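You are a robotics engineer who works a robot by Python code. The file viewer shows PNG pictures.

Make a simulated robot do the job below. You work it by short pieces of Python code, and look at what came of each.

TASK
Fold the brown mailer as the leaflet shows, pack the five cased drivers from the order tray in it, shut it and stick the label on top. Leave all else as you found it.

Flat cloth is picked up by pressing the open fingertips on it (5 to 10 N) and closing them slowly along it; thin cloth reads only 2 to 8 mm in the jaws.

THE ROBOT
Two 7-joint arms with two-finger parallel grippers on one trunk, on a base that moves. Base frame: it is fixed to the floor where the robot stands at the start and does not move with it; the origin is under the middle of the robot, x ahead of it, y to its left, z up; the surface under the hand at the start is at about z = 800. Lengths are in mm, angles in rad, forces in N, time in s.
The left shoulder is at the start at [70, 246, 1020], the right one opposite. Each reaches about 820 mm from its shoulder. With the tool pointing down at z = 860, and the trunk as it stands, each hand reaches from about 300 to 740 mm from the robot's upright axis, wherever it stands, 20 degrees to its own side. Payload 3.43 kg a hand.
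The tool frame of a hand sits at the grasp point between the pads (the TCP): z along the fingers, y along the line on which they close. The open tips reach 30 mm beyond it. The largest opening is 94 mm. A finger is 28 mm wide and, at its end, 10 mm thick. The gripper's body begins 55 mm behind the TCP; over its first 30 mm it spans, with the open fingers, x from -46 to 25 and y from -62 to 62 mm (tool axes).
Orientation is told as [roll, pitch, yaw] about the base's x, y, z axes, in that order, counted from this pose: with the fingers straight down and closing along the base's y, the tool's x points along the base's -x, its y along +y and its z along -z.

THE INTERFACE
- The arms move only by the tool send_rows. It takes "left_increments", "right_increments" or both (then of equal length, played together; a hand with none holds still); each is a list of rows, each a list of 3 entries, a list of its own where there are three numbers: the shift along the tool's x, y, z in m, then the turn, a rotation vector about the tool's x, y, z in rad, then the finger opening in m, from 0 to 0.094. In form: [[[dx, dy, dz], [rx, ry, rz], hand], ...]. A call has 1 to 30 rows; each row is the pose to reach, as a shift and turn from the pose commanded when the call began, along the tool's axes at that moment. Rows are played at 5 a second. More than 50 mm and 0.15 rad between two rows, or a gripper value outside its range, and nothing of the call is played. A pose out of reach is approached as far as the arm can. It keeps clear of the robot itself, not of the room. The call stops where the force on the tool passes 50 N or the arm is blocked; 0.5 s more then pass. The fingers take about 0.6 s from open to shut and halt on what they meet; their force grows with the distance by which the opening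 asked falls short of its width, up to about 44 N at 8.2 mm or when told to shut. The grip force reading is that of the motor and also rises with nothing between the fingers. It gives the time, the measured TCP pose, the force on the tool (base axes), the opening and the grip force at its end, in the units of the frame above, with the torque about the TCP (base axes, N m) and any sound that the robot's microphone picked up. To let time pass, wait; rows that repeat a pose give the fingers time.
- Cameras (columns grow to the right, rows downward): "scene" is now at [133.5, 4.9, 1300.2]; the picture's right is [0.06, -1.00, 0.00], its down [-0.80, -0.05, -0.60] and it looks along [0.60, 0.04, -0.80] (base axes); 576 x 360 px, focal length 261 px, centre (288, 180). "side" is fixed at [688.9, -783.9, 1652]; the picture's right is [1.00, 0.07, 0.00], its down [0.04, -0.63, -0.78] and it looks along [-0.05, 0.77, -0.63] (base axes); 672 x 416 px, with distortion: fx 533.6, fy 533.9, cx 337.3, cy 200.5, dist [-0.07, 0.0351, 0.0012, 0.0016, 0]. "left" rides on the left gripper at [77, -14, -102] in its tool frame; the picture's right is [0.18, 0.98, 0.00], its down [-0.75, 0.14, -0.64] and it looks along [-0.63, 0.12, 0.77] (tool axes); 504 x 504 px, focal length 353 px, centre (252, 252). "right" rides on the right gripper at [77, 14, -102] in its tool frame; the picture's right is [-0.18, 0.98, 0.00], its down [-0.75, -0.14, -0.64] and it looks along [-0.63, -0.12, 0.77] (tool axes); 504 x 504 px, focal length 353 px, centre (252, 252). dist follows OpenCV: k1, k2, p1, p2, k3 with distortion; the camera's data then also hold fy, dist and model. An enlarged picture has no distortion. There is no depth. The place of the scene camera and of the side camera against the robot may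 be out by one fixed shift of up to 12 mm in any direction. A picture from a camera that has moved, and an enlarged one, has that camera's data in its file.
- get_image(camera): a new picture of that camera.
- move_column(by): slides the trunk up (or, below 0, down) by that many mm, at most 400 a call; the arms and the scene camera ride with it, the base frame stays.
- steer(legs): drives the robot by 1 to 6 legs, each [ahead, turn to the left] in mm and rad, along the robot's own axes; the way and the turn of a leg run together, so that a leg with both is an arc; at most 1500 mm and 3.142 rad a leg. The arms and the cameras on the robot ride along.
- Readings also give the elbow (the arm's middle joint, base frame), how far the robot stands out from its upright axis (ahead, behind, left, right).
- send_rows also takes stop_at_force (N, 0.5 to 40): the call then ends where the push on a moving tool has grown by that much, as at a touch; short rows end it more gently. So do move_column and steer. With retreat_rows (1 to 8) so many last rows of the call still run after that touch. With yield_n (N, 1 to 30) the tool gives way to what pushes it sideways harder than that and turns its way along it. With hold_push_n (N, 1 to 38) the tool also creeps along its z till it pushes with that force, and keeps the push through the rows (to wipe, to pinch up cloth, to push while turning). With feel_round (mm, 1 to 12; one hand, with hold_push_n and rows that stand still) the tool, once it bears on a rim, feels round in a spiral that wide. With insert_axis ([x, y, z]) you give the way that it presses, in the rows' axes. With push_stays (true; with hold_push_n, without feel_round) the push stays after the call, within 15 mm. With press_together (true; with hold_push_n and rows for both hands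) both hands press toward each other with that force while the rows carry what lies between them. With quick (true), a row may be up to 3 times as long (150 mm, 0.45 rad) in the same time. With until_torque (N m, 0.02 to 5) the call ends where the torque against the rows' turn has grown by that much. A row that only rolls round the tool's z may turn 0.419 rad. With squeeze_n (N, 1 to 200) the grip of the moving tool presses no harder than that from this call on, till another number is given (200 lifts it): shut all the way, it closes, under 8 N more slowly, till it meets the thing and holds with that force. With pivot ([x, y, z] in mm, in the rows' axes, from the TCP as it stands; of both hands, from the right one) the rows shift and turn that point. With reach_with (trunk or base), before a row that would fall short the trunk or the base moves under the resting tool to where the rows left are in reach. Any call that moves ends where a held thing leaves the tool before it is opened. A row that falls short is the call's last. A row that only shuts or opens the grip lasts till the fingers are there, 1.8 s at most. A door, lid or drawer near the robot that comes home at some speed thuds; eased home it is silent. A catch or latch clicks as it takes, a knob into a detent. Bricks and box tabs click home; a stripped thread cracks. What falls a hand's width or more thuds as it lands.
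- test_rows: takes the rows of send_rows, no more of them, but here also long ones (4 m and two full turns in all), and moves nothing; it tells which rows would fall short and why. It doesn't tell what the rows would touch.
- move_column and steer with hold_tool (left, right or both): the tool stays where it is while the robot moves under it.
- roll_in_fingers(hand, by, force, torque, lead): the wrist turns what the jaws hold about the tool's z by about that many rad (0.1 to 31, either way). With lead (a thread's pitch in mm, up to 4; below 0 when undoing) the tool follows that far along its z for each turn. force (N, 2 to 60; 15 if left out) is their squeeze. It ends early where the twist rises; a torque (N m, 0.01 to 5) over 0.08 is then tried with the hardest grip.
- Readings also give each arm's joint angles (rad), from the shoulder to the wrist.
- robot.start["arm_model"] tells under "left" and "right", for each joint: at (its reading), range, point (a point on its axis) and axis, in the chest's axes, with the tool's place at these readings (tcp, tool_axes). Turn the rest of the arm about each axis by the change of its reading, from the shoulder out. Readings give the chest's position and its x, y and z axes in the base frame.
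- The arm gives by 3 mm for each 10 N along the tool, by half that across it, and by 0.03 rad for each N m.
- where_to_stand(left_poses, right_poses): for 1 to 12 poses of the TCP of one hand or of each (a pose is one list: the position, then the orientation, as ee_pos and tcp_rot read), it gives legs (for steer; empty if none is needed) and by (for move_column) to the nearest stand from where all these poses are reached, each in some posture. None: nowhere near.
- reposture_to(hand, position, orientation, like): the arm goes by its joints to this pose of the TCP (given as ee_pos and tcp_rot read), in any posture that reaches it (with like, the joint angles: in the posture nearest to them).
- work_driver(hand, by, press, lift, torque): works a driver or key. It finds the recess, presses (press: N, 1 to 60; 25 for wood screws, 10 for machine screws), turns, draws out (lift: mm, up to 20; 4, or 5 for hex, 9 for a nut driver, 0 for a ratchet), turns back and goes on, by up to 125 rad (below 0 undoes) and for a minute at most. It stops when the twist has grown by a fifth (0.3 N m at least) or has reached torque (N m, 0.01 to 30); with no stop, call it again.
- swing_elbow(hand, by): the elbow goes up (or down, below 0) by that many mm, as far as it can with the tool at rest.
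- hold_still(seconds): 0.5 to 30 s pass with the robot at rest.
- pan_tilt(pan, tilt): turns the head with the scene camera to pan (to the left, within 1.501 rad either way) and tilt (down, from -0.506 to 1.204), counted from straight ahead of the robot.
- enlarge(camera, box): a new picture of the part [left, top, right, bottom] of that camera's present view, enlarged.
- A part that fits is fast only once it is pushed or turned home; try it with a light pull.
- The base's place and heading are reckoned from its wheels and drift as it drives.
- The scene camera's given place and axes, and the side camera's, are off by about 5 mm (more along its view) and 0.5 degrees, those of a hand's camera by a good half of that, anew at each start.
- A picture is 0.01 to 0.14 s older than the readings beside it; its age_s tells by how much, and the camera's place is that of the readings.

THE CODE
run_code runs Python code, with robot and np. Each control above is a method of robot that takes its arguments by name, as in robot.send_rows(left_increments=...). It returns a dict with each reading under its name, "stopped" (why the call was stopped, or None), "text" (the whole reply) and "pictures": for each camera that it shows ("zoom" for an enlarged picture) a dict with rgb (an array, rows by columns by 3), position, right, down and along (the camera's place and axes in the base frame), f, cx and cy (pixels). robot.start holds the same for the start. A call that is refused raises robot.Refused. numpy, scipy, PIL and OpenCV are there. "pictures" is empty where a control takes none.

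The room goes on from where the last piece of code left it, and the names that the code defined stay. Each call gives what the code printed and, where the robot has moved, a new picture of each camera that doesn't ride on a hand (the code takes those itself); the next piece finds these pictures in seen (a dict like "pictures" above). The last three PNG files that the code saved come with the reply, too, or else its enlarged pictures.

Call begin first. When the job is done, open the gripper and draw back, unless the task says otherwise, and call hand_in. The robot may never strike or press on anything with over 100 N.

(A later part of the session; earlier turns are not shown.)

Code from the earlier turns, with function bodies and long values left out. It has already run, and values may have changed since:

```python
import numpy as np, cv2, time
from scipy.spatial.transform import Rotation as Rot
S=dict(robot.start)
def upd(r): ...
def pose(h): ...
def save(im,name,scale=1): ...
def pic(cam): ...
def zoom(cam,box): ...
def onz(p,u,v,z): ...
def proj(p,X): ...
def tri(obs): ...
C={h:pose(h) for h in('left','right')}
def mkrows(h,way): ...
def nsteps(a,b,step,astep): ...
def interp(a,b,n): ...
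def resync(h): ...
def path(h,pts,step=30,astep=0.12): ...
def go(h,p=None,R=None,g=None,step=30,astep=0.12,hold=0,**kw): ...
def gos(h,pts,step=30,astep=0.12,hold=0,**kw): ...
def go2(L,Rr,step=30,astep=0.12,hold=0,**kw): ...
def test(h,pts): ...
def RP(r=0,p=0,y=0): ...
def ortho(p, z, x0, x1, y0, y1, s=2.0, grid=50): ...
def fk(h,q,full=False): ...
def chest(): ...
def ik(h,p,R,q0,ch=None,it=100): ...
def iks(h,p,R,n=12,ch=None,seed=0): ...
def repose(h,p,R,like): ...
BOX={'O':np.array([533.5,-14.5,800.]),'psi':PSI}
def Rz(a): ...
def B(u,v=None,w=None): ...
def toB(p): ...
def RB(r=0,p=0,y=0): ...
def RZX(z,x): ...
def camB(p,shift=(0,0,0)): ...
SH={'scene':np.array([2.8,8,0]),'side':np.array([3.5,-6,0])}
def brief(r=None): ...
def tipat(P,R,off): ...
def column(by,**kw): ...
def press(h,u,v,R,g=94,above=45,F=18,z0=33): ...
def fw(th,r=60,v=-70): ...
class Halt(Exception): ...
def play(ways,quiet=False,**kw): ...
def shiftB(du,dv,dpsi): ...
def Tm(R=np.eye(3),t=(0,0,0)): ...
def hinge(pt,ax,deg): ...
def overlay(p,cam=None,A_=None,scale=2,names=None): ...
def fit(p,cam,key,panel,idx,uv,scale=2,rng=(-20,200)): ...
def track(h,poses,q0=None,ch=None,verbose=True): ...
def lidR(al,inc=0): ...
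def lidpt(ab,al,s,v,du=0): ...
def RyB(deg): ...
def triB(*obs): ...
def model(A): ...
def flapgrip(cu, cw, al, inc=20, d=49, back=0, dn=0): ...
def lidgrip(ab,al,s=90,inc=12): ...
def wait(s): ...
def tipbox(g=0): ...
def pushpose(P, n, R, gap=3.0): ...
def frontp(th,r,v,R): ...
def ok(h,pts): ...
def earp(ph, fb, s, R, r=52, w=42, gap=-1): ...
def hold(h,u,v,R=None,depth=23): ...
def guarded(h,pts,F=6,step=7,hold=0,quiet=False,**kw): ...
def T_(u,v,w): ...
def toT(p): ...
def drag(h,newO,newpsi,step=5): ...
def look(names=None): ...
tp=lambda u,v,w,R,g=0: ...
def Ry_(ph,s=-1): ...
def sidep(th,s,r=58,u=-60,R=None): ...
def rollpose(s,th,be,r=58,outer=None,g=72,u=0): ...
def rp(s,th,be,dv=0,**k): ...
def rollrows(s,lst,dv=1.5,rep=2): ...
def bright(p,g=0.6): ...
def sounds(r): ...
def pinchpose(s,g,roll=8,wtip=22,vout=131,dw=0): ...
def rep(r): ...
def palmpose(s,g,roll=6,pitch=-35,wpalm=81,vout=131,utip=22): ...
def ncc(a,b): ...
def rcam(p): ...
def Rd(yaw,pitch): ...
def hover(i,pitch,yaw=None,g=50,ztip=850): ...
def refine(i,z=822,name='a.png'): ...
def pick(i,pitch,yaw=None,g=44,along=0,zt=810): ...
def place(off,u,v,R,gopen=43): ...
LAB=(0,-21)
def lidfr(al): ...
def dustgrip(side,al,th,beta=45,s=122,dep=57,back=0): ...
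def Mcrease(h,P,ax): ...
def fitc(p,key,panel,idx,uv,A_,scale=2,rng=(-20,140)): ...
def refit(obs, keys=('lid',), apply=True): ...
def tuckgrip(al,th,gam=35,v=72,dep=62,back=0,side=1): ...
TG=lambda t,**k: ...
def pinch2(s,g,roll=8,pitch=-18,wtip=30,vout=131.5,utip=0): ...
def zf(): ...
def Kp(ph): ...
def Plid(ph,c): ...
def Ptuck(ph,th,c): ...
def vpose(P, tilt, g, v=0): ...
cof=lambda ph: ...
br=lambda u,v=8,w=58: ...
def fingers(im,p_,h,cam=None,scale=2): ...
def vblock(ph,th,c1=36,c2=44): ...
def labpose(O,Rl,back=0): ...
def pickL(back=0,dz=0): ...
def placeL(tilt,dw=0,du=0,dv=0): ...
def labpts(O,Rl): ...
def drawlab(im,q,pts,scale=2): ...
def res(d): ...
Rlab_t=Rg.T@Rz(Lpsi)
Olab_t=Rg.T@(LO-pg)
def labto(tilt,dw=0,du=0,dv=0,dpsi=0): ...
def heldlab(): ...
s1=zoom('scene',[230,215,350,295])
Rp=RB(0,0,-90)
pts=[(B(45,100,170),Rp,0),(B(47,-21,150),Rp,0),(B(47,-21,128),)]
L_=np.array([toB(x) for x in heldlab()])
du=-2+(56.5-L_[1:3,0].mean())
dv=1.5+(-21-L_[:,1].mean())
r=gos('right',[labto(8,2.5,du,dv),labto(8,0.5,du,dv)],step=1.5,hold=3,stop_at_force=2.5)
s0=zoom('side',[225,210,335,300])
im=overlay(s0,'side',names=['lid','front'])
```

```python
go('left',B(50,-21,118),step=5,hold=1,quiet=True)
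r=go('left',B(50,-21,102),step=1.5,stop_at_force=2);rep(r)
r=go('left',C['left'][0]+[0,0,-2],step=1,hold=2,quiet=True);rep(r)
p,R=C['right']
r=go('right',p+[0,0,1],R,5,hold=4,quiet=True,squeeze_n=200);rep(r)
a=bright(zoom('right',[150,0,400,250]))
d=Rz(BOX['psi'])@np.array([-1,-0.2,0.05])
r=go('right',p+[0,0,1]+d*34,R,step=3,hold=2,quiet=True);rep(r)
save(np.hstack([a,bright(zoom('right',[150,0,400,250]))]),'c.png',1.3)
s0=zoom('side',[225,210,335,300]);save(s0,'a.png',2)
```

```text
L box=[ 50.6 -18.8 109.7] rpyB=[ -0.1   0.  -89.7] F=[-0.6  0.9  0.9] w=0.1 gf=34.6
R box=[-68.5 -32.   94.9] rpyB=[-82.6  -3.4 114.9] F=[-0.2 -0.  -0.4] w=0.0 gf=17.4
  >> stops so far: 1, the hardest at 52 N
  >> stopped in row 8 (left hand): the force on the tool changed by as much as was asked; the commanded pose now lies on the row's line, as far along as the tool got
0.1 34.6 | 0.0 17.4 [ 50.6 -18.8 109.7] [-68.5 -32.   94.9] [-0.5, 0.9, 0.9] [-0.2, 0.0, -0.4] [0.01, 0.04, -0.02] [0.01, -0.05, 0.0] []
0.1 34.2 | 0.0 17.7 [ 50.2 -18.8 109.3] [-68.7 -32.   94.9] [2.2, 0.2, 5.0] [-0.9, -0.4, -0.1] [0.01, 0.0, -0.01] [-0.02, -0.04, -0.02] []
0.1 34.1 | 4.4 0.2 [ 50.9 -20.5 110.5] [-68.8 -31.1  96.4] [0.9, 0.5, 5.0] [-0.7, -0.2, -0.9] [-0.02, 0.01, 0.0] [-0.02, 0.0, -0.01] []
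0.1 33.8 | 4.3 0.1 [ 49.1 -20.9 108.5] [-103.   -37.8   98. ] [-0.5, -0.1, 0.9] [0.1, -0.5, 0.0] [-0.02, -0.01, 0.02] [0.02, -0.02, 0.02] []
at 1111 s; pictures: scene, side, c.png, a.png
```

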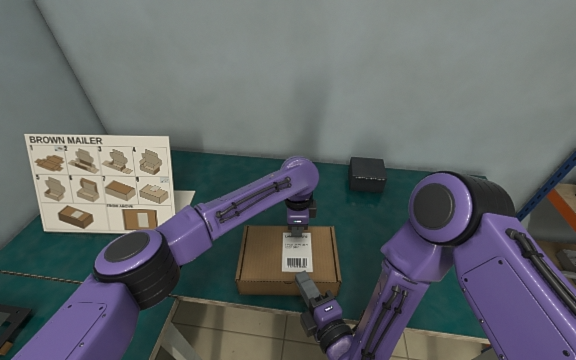

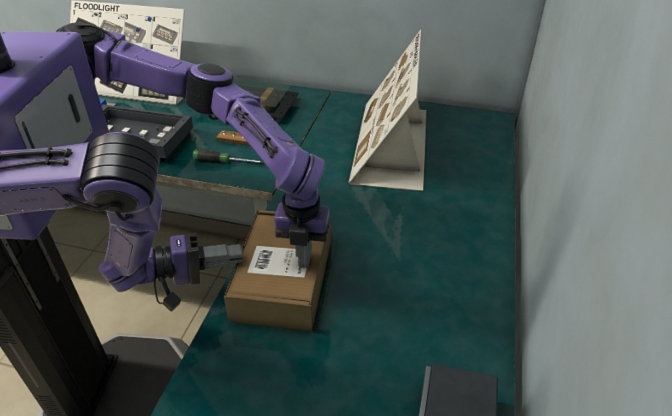

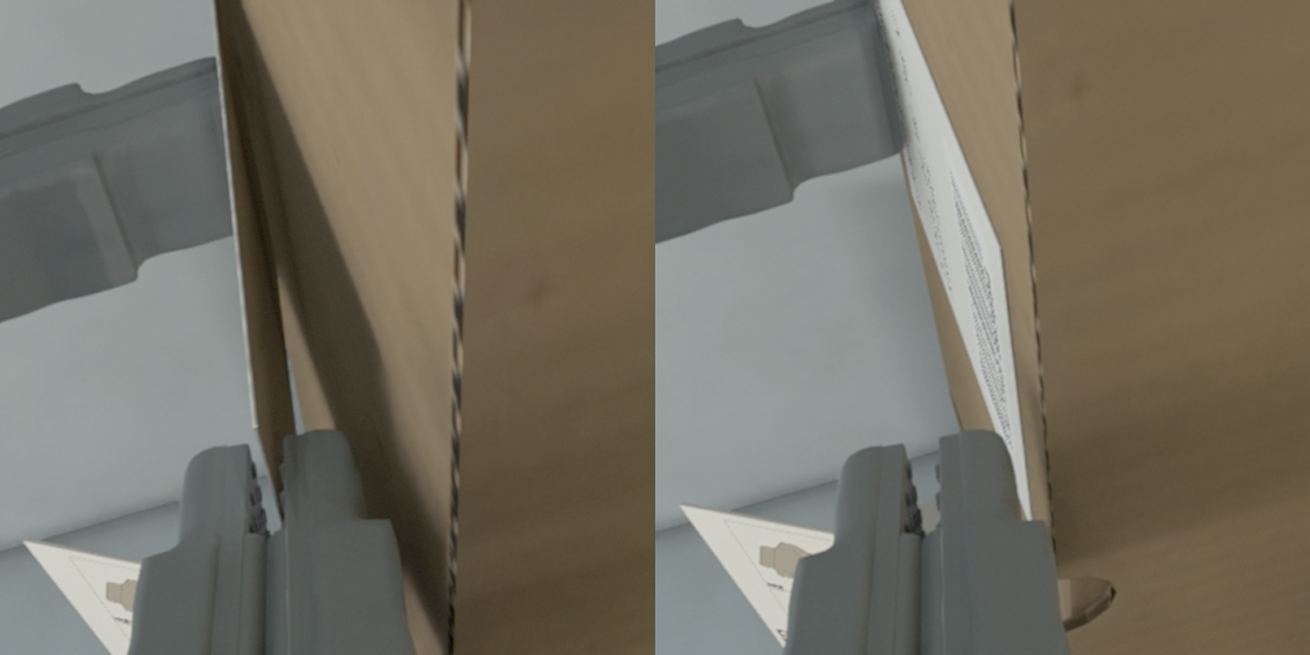

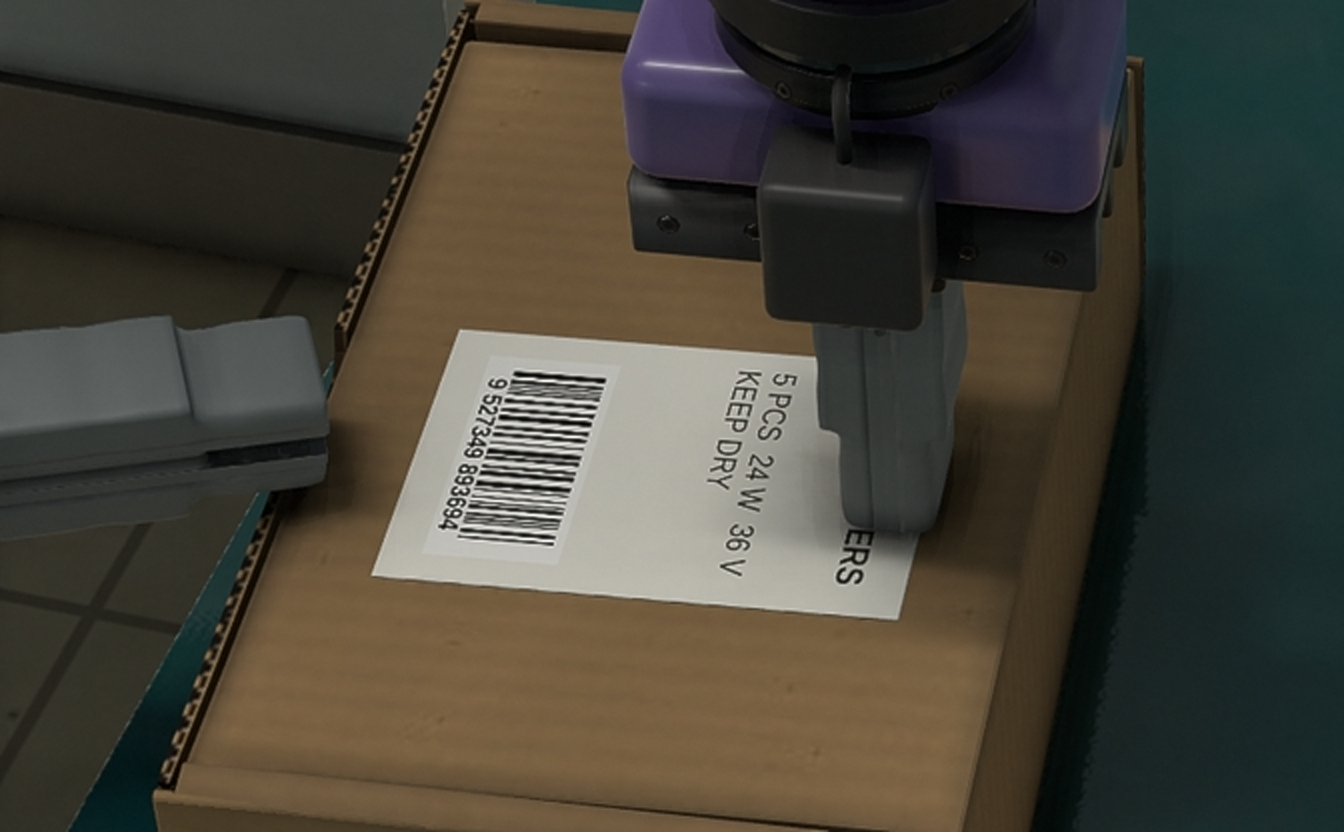

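```python
p,R=C['right']
pts=[(p+[-5,-15,30],R,30),(B(-70,-170,170),),(B(-20,-300,200),)]
ok('right',pts);gos('right',pts,step=18,quiet=True)
def dab(u,v,F=8,t=1.0):
    p=toB(C['left'][0])
    gos('left',[(B(p[0],p[1],118),Rp),(B(u,v,118),Rp)],step=12,quiet=True,hold=1)
    r=play({'left':path('left',[(B(u,v,96),Rp,0)],2,0.1)},quiet=True,stop_at_force=4) if False else robot.send_rows(left_increments=mkrows('left',path('left',[(B(u,v,96),Rp,0)],2,0.1)),stop_at_force=4)
    upd(r);C['left']=pose('left');C['right']=pose('right');w0=toB(C['left'][0])[2]
    if not r['stopped']: print('no touch',w0);return
    r=go('left',C['left'][0]+[0,0,-F*0.47],step=2,hold=int(t*5),quiet=True)
    print((u,v),'touch',round(w0,1),'now',toB(S['left_ee_pos']),S['left_ft_force'],sounds(r))
dab(48,-21);dab(0,-21,F=10,t=1.5)
gos('left',[(B(0,-21,125),)],step=8,quiet=True)
s0=zoom('side',[205,200,345,335]);save(overlay(s0,'side',names=['lid','front']),'a.png',1)
```

```text
(48, -21) touch 106.4 now [ 47.7 -22.8 106. ] [0.7, 1.4, 8.0] []
(0, -21) touch 105.7 now [ -0.1 -20.8 105.3] [-1.3, 3.9, 11.0] []
at 1127 s; pictures: scene, side, a.png
```

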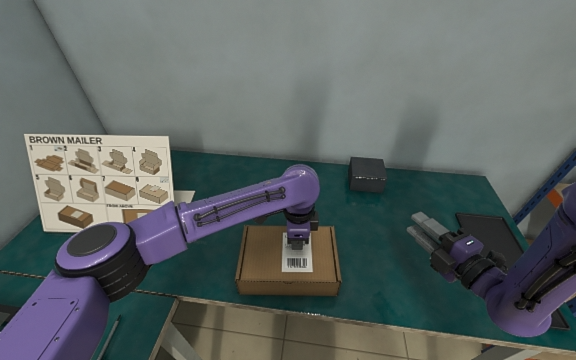

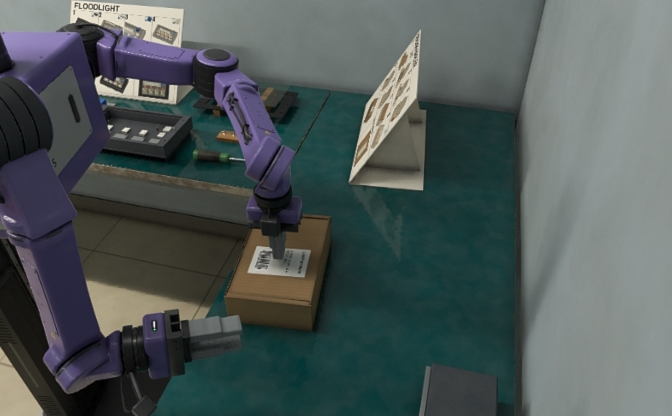

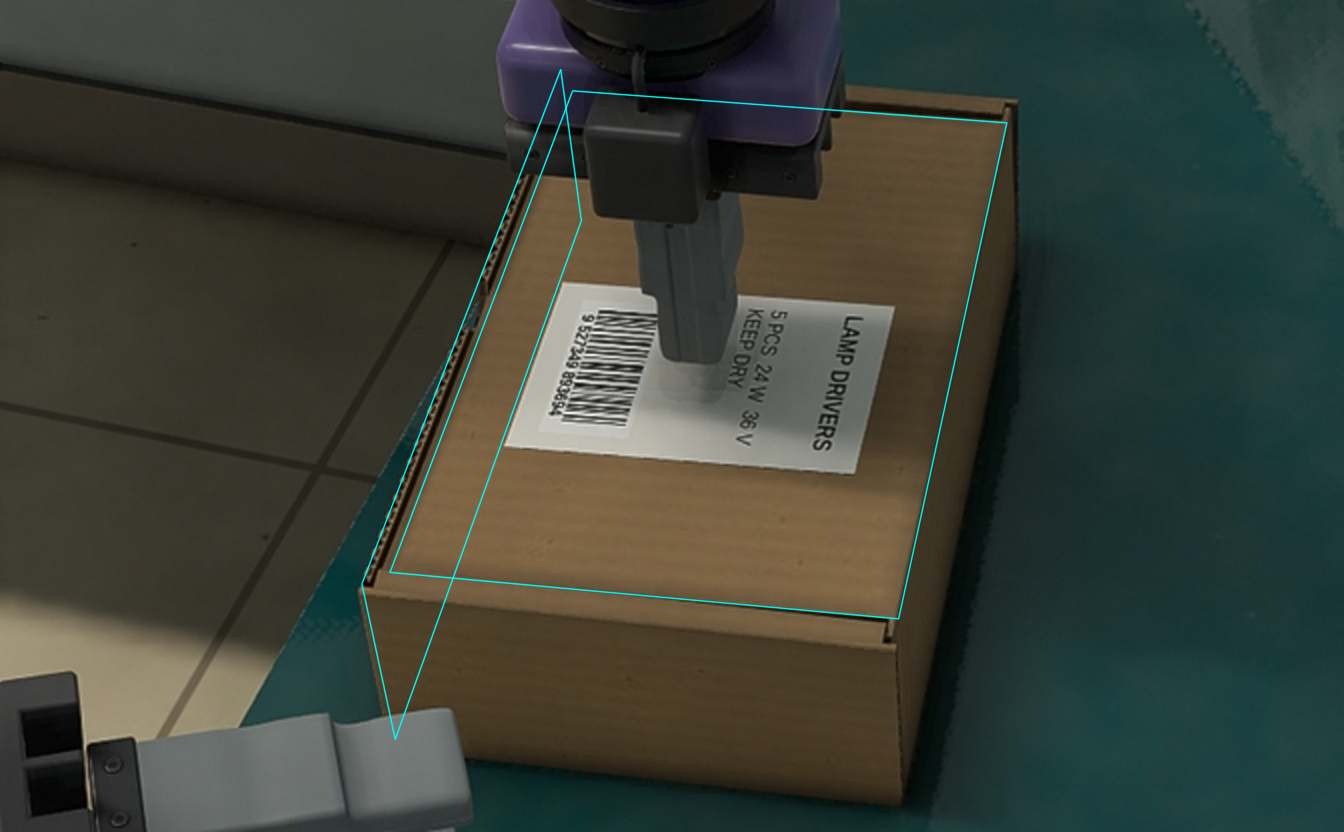

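```python
ok('left',[(B(47,-46,118),Rp),(B(47,-46,100),),(B(-47,-46,118),),(B(-47,4,100),)])
for u,v in((47,4),(47,-45),(23,-45),(23,-21),(23,4),(0,4),(0,-45),(-23,-45),(-23,-21),(-23,4),(-47,4),(-47,-21),(-47,-45)):
    dab(u,v,F=9,t=1.0)
gos('left',[(B(-47,-45,130),),(B(-20,20,170),)],step=12,hold=1,quiet=True)
s0=zoom('side',[205,200,345,335]);save(s0,'a.png',2)
save(bright(pic('left')),'b.png',1.8)
```

```text
(47, 4) touch 108.6 now [ 46.5   4.6 108.3] [3.0, 1.0, 5.0] []
(47, -45) touch 107.8 now [ 47.7 -47.3 107.4] [0.9, 1.4, 8.5] []
(23, -45) touch 107.4 now [ 21.7 -43.9 107.1] [-0.7, 0.6, 8.5] []
(23, -21) touch 107.2 now [ 22.7 -20.7 107. ] [0.9, -1.8, 9.6] []
(23, 4) touch 106.8 now [ 23.1   4.5 106.4] [-0.8, -0.6, 8.3] []
(0, 4) touch 105.3 now [  1.4   5.4 105. ] [2.0, 2.6, 9.0] []
(0, -45) touch 106.9 now [ -1.5 -46.8 106.6] [1.5, -0.9, 8.8] []
(-23, -45) touch 106.1 now [-24.5 -44.8 105.7] [-0.1, 1.4, 8.7] []
(-23, -21) touch 106.1 now [-21.4 -19.8 105.8] [0.7, 0.3, 10.0] []
(-23, 4) touch 105.3 now [-23.8   3.5 105. ] [-0.9, 1.8, 9.5] []
(-47, 4) touch 104.4 now [-46.6   3.3 103.9] [-1.0, 0.6, 8.6] []
(-47, -21) touch 105.6 now [-48.1 -19.9 105.2] [0.1, 1.1, 9.3] []
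(-47, -45) touch 104.4 now [-45.4 -44.9 104. ] [0.1, 1.9, 9.3] []
at 1199 s; pictures: scene, side, a.png, b.png
```

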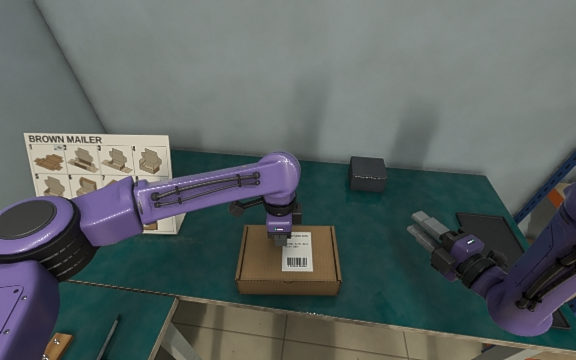

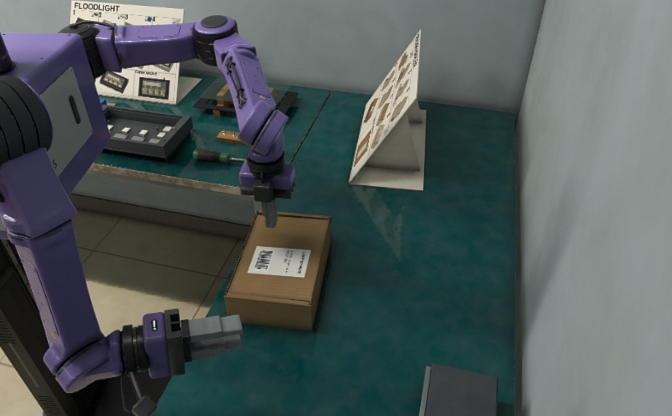

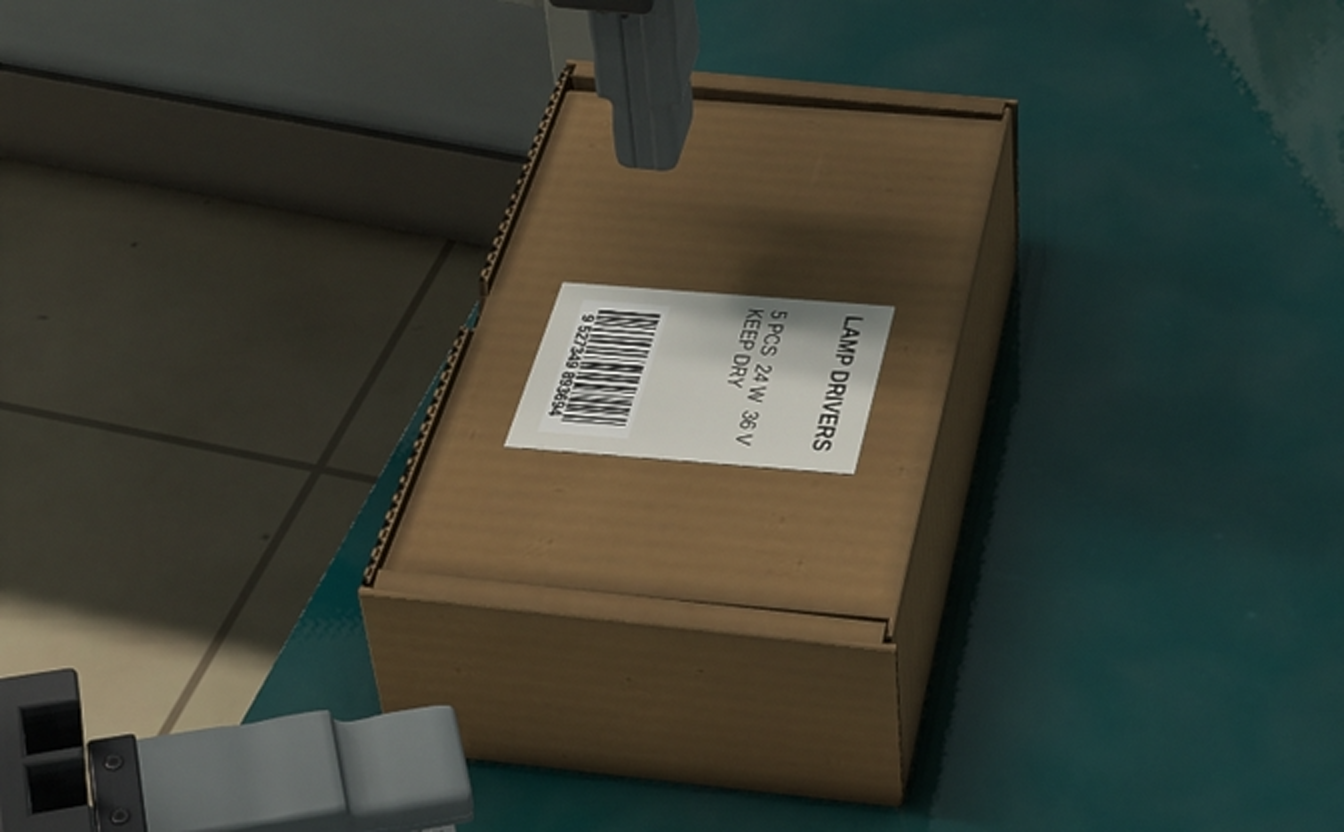

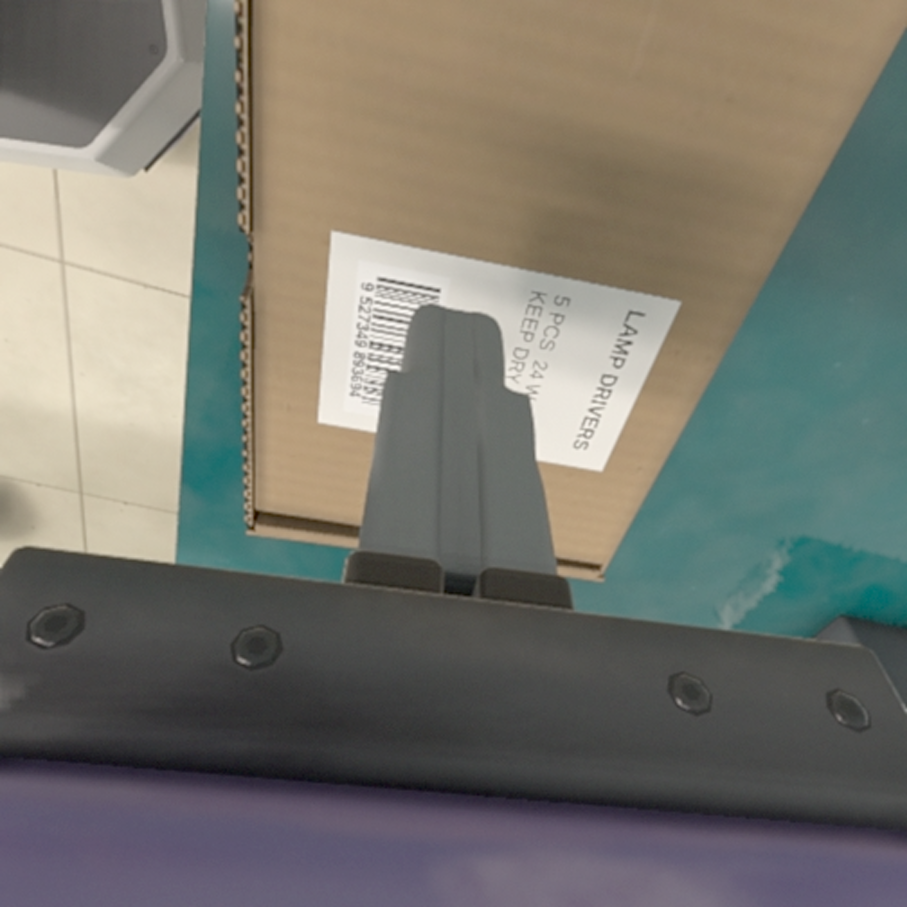

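```python
z0=zoom('side',[240,235,320,290])['rgb']
dab(-10,-21,F=3.5,t=0.4)
r=go('left',C['left'][0]+Rz(BOX['psi'])@np.array([0,9,0]),step=1.5,hold=1,quiet=True);rep(r)
gos('left',[(B(-10,-12,122),),(B(-20,60,170),)],step=10,hold=1,quiet=True)
z1=zoom('side',[240,235,320,290])['rgb']
ok('left',[(B(0,124,125),),(B(0,124,100),),(B(0,124,125),),(B(0,-124,125),),(B(0,-124,100),)])
go('left',B(0,124,130),step=15,quiet=True)
dab(0,123,F=11,t=0.8)
go('left',B(0,123,125),step=8,quiet=True);go('left',B(0,-123,125),step=20,quiet=True)
dab(0,-123,F=11,t=0.8)
gos('left',[(B(0,-123,130),),(B(-20,0,190),),(B(-70,230,230),RB(0,0,-40),70)],step=18,quiet=True)
save(np.vstack([z0,z1,np.clip(np.abs(z0.astype(int)-z1)*3,0,255).astype('u1')]),'a.png',1.1)
```

```text
(-10, -21) touch 106.8 now [-11.6 -20.7 106.6] [0.2, -0.4, 4.2] []
0.1 33.6 | 29.6 0.1 [-10.7 -15.3 106.4] [ -20.6 -300.2  200.1] [-0.6, -3.5, 4.4] [-0.9, 0.1, -1.2] [-0.05, 0.07, -0.02] [0.02, -0.01, 0.01] []
(0, 123) touch 108.9 now [  1.1 121.4 107.3] [-1.2, 0.5, 10.1] []
(0, -123) touch 110.2 now [  -1.2 -122.7  109.5] [-1.4, 0.2, 8.8] ['heard: click, click, click, click, click, click']
at 1228 s; pictures: scene, side, a.png
```

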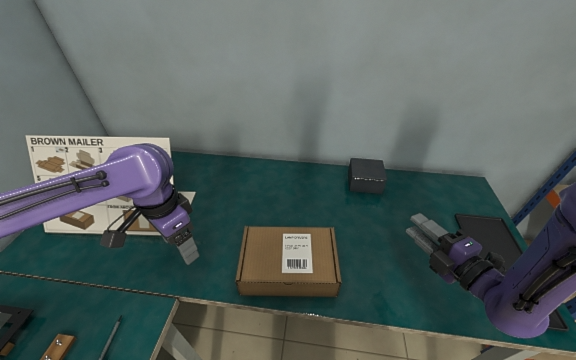

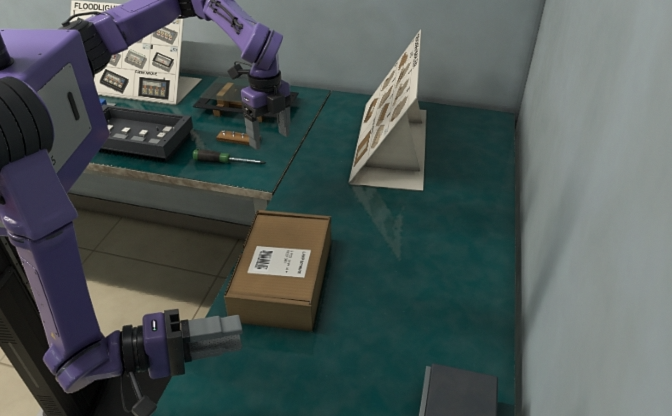

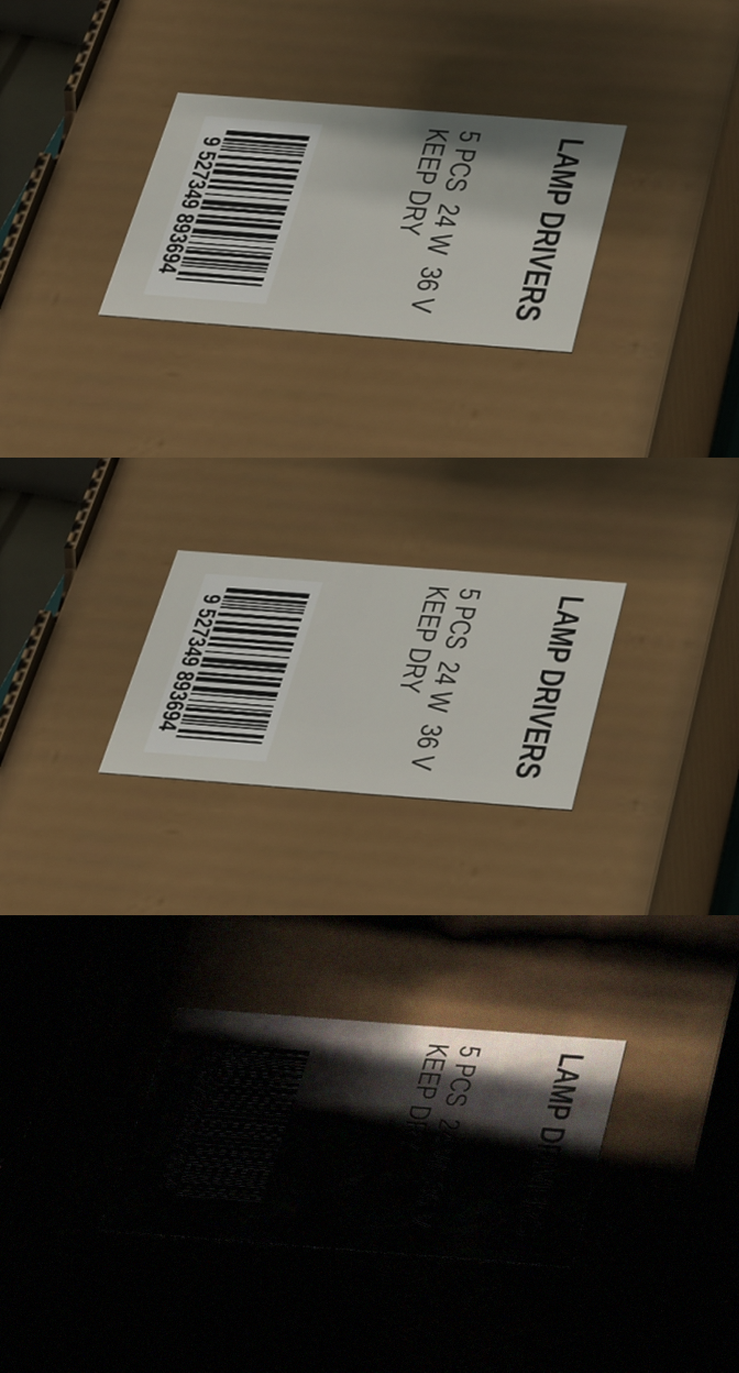

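```python
def st(r,h='left'): print(toB(S[h+'_ee_pos']),S[h+'_ft_force'],sounds(r))
def rollpress(v,u=0,steps=(2,4,6,8),t=3,h='left',R=None):
    R=Rp if R is None else R
    go(h,B(u,v,120),R,0,step=8,quiet=True,hold=2)
    r=upd(robot.send_rows(**{h+'_increments':mkrows(h,path(h,[(B(u,v,102),R,0)],1.0,0.1))},stop_at_force=2))
    for k in C:C[k]=pose(k)
    print('touch',end=' ');st(r,h);p=C[h][0].copy()
    for d in steps:
        r=go(h,p+[0,0,-d],step=1,hold=3,quiet=True);st(r,h)
    r=wait(t);print('held',end=' ');st(r,h)
    r=go(h,p+[0,0,10],step=1.5,hold=2,quiet=True);print('off',end=' ');st(r,h)
pts=[(B(-20,0,190),Rp,0),(B(0,-123,135),)];ok('left',pts);gos('left',pts,step=22,quiet=True,hold=1)
rollpress(-123);print();rollpress(-123,steps=(2,4,6),t=0.5)
s0=zoom('side',[215,275,330,335]);save(bright(s0,.8),'a.png',2)
```

```text
touch [   0.5 -124.2  108.3] [0.2, 1.5, 0.0] []
[   0.4 -123.8  108.2] [1.2, -1.1, 4.1] []
[   0.4 -124.   108. ] [0.9, 0.0, 8.9] ['heard: click, click']
[   0.4 -123.7  107.9] [0.1, 0.8, 14.1] []
[   0.4 -123.8  107.8] [1.4, 0.6, 18.2] []
held [   0.3 -123.8  107.8] [-0.2, 0.3, 17.2] []
off [  -0.  -123.   118.6] [-0.4, -0.1, -0.2] []

touch [   0.5 -122.   108.3] [0.4, 0.5, 0.2] []
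[   0.5 -122.   108.1] [-0.9, 0.9, 5.4] []
[   0.4 -122.   108. ] [1.7, 0.6, 9.1] []
[   0.3 -122.   107.9] [2.7, 1.2, 11.8] []
held [   0.3 -122.   107.9] [2.4, -0.1, 11.1] []
off [  -1.3 -121.6  119.4] [-0.1, -0.3, 0.0] []
at 1258 s; pictures: scene, side, a.png
```

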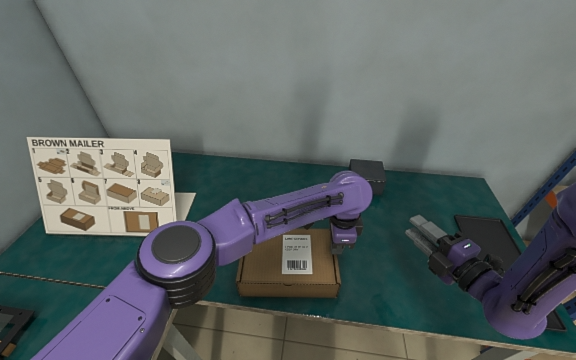

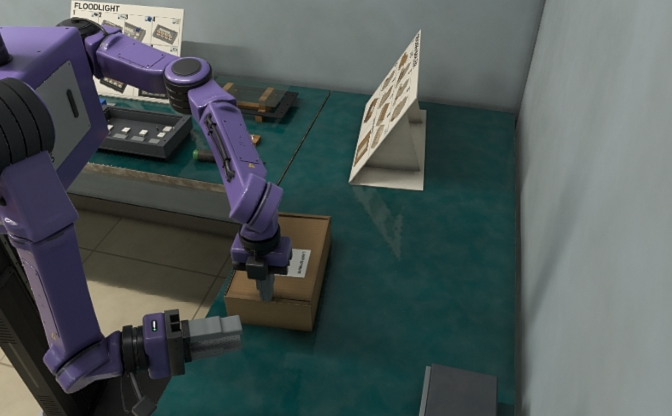

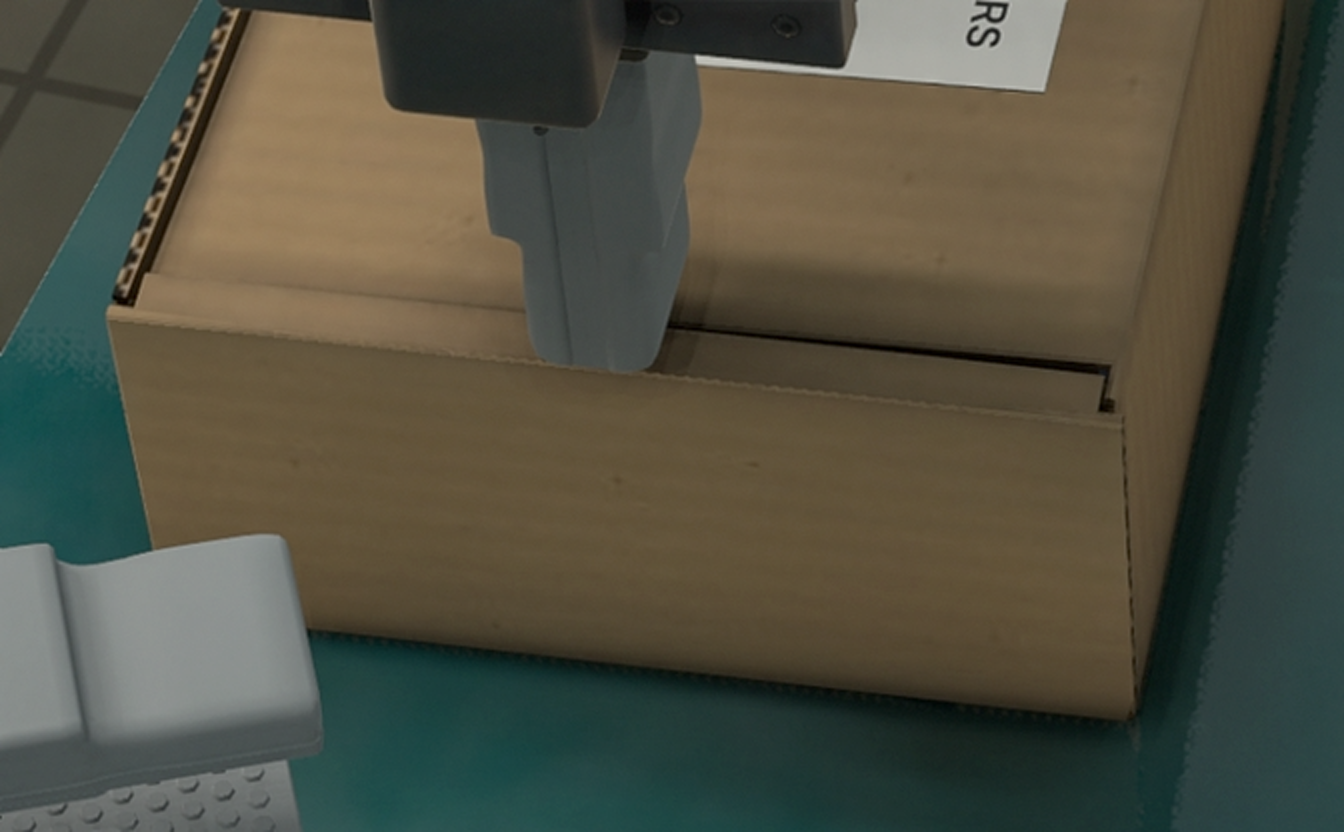

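```python
print('R');rollpress(-122,steps=(3,6,9),t=12)
gos('left',[(B(0,-122,130),),(B(0,123,130),)],step=20,quiet=True,hold=1)
print('L');rollpress(122,steps=(3,6,9),t=6)
wait(25)
print('L again');rollpress(122,steps=(3,6),t=0.5)
gos('left',[(B(0,122,130),),(B(0,-122,130),)],step=20,quiet=True,hold=1)
print('R again');rollpress(-122,steps=(3,6,8),t=1)
```

```text
R
touch [  -1.2 -122.5  109.2] [-0.2, 0.5, 1.5] []
[  -1.4 -122.5  109. ] [2.4, 0.1, 6.9] []
[   0.6 -121.1  108.9] [1.9, -1.6, 10.4] []
[   0.5 -121.2  108.8] [2.3, -0.8, 17.2] []
held [   0.4 -121.2  108.8] [3.0, 0.0, 17.4] []
off [  -1.2 -122.1  120.1] [0.4, -0.9, -0.2] []
L
touch [  0.5 123.2 107.7] [0.3, 0.6, 1.1] []
[  0.4 122.9 107.6] [-0.3, 0.8, 7.4] []
[  0.4 123.2 107.4] [-1.1, -0.5, 12.5] []
[  1.1 120.6 108. ] [-0.1, 0.6, 17.5] []
held [  1.1 120.6 108. ] [-0.4, -0.2, 17.3] []
off [ -0.1 123.1 118.3] [0.3, -0.9, 0.0] []
L again
touch [  0.3 120.6 109.1] [0.0, -0.1, 0.4] []
[ -0.  120.7 109. ] [1.2, -0.1, 5.8] []
[ -0.  120.5 108.9] [-0.4, 0.0, 12.9] []
held [ -0.  120.6 108.9] [-0.6, -0.8, 12.1] []
off [ -0.6 121.2 118.1] [0.4, 0.6, 0.2] []
R again
touch [  -1.7 -121.1  109.5] [0.3, -0.4, 0.0] []
[  -1.7 -121.1  109.2] [0.0, 0.5, 6.6] []
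[  -1.8 -121.1  109.1] [0.9, 0.7, 14.0] []
[  -1.8 -120.6  109. ] [-0.4, 1.0, 18.1] []
held [  -1.8 -120.8  109. ] [0.7, 1.2, 18.1] []
off [  -2.  -121.   119.4] [-0.4, 0.4, -1.3] []
at 1352 s; pictures: scene, side
```

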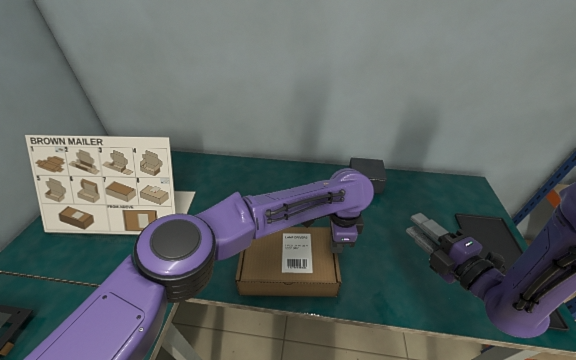

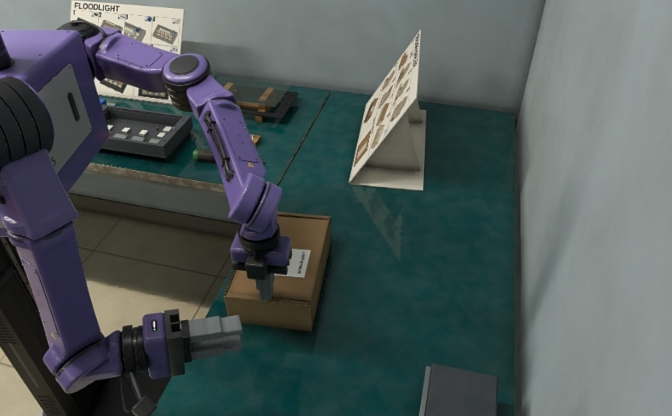

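```python
pts=[(B(0,-122,150),),(B(-30,20,210),),(B(-110,250,260),RB(0,0,-20),80)]
ok('left',pts);gos('left',pts,step=22,quiet=True)
p,R=C['right'];pts=[(p+[-10,-20,70],R,80)];ok('right',pts);gos('right',pts,quiet=True,hold=3)
upd(robot.pan_tilt(pan=-0.1,tilt=0.85))
r=wait(20);print(sounds(r));brief(r)
s0=zoom('side',[205,200,345,335]);save(s0,'a.png',1.8)
sc=pic('scene');uv=proj(camB(sc,SH['scene']),np.array([[0,0,60.]]))[0]
s1=zoom('scene',[uv[0]-72,uv[1]-48,uv[0]+72,uv[1]+48])
save(ortho(camB(s1,SH['scene']),77,-110,110,-150,150,3.5,grid=20),'b.png')
save(bright(s1,.8),'c.png',2)
```

```text
[]
L box=[-106.8  250.   259.9] rpyB=[  0.    0.1 -20.6] F=[-0.   0.5  0.1] w=80.5 gf=0.0
R box=[ -29.5 -320.4  269.9] rpyB=[-82.5  -3.6 114.9] F=[0.2 0.1 0.3] w=80.0 gf=0.0
  >> stops so far: 1, the hardest at 52 N
at 1379 s; pictures: scene, side, a.png, b.png, c.png
```

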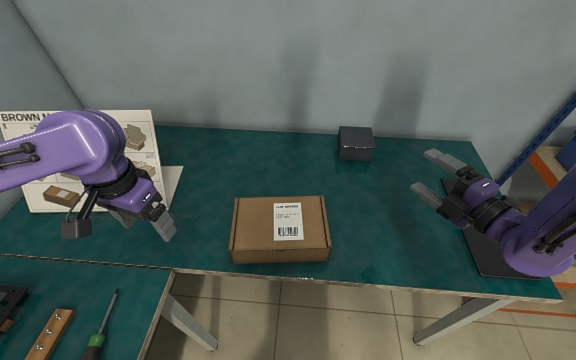

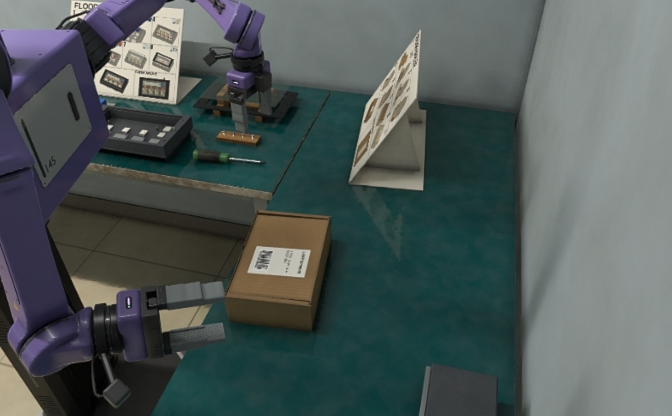

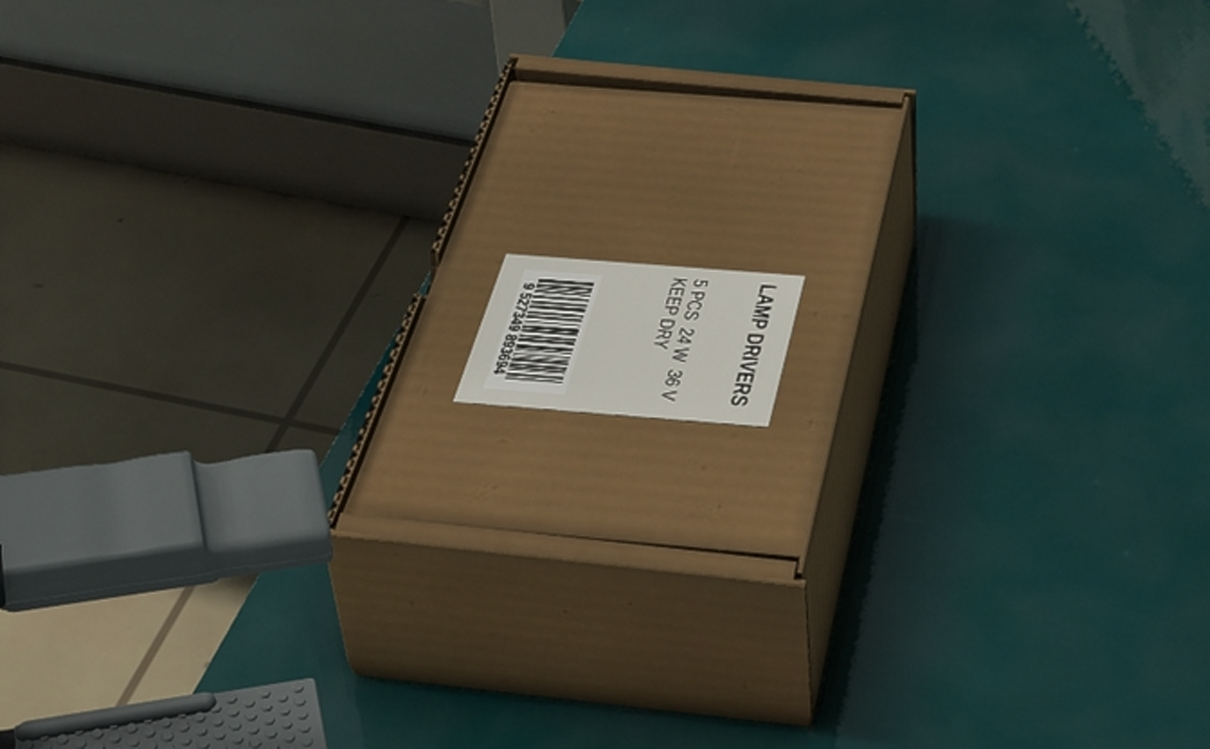

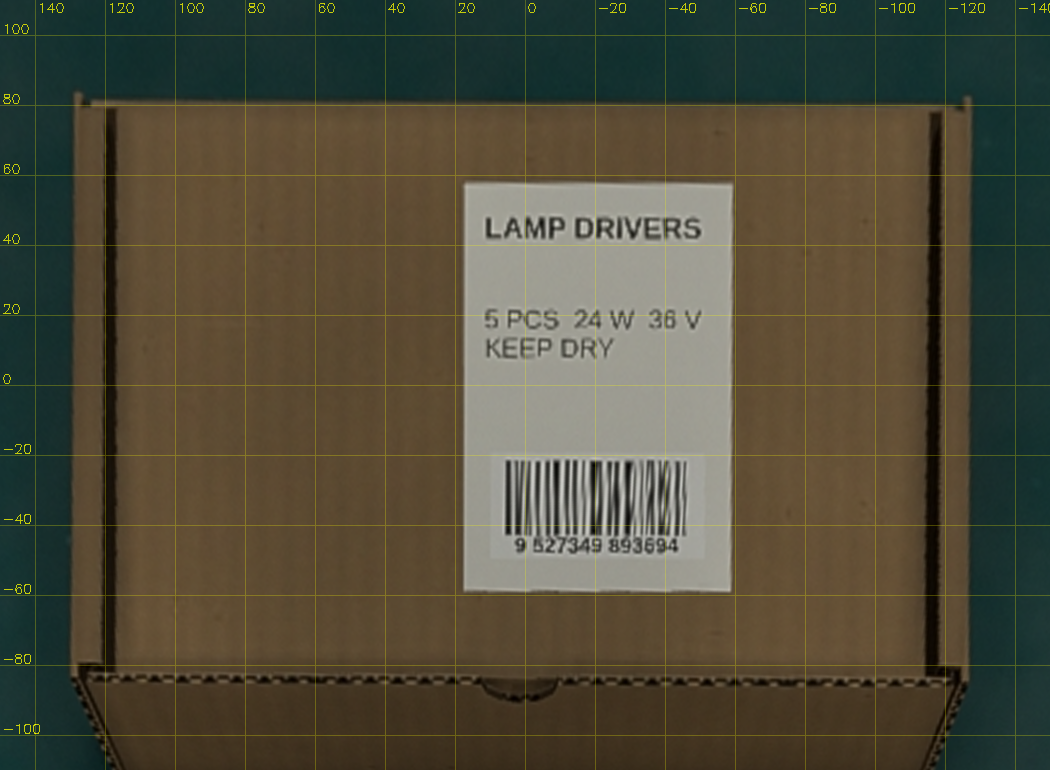

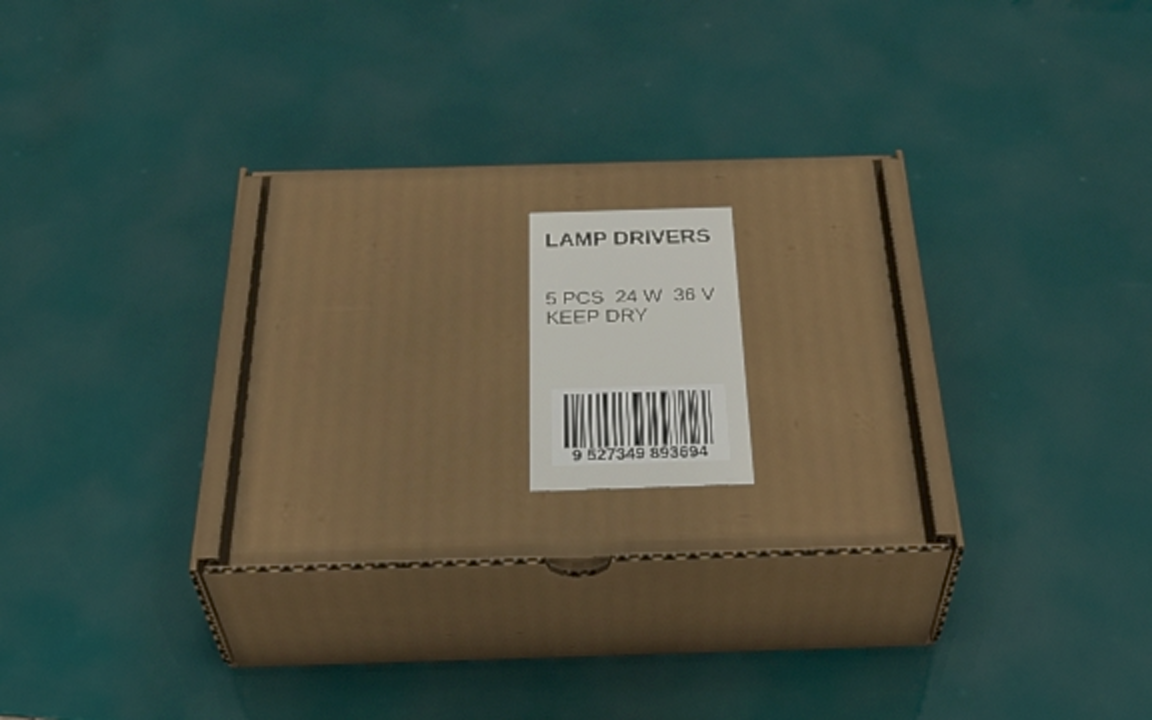

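Request:
hand_in()

```text
Handed in.
```

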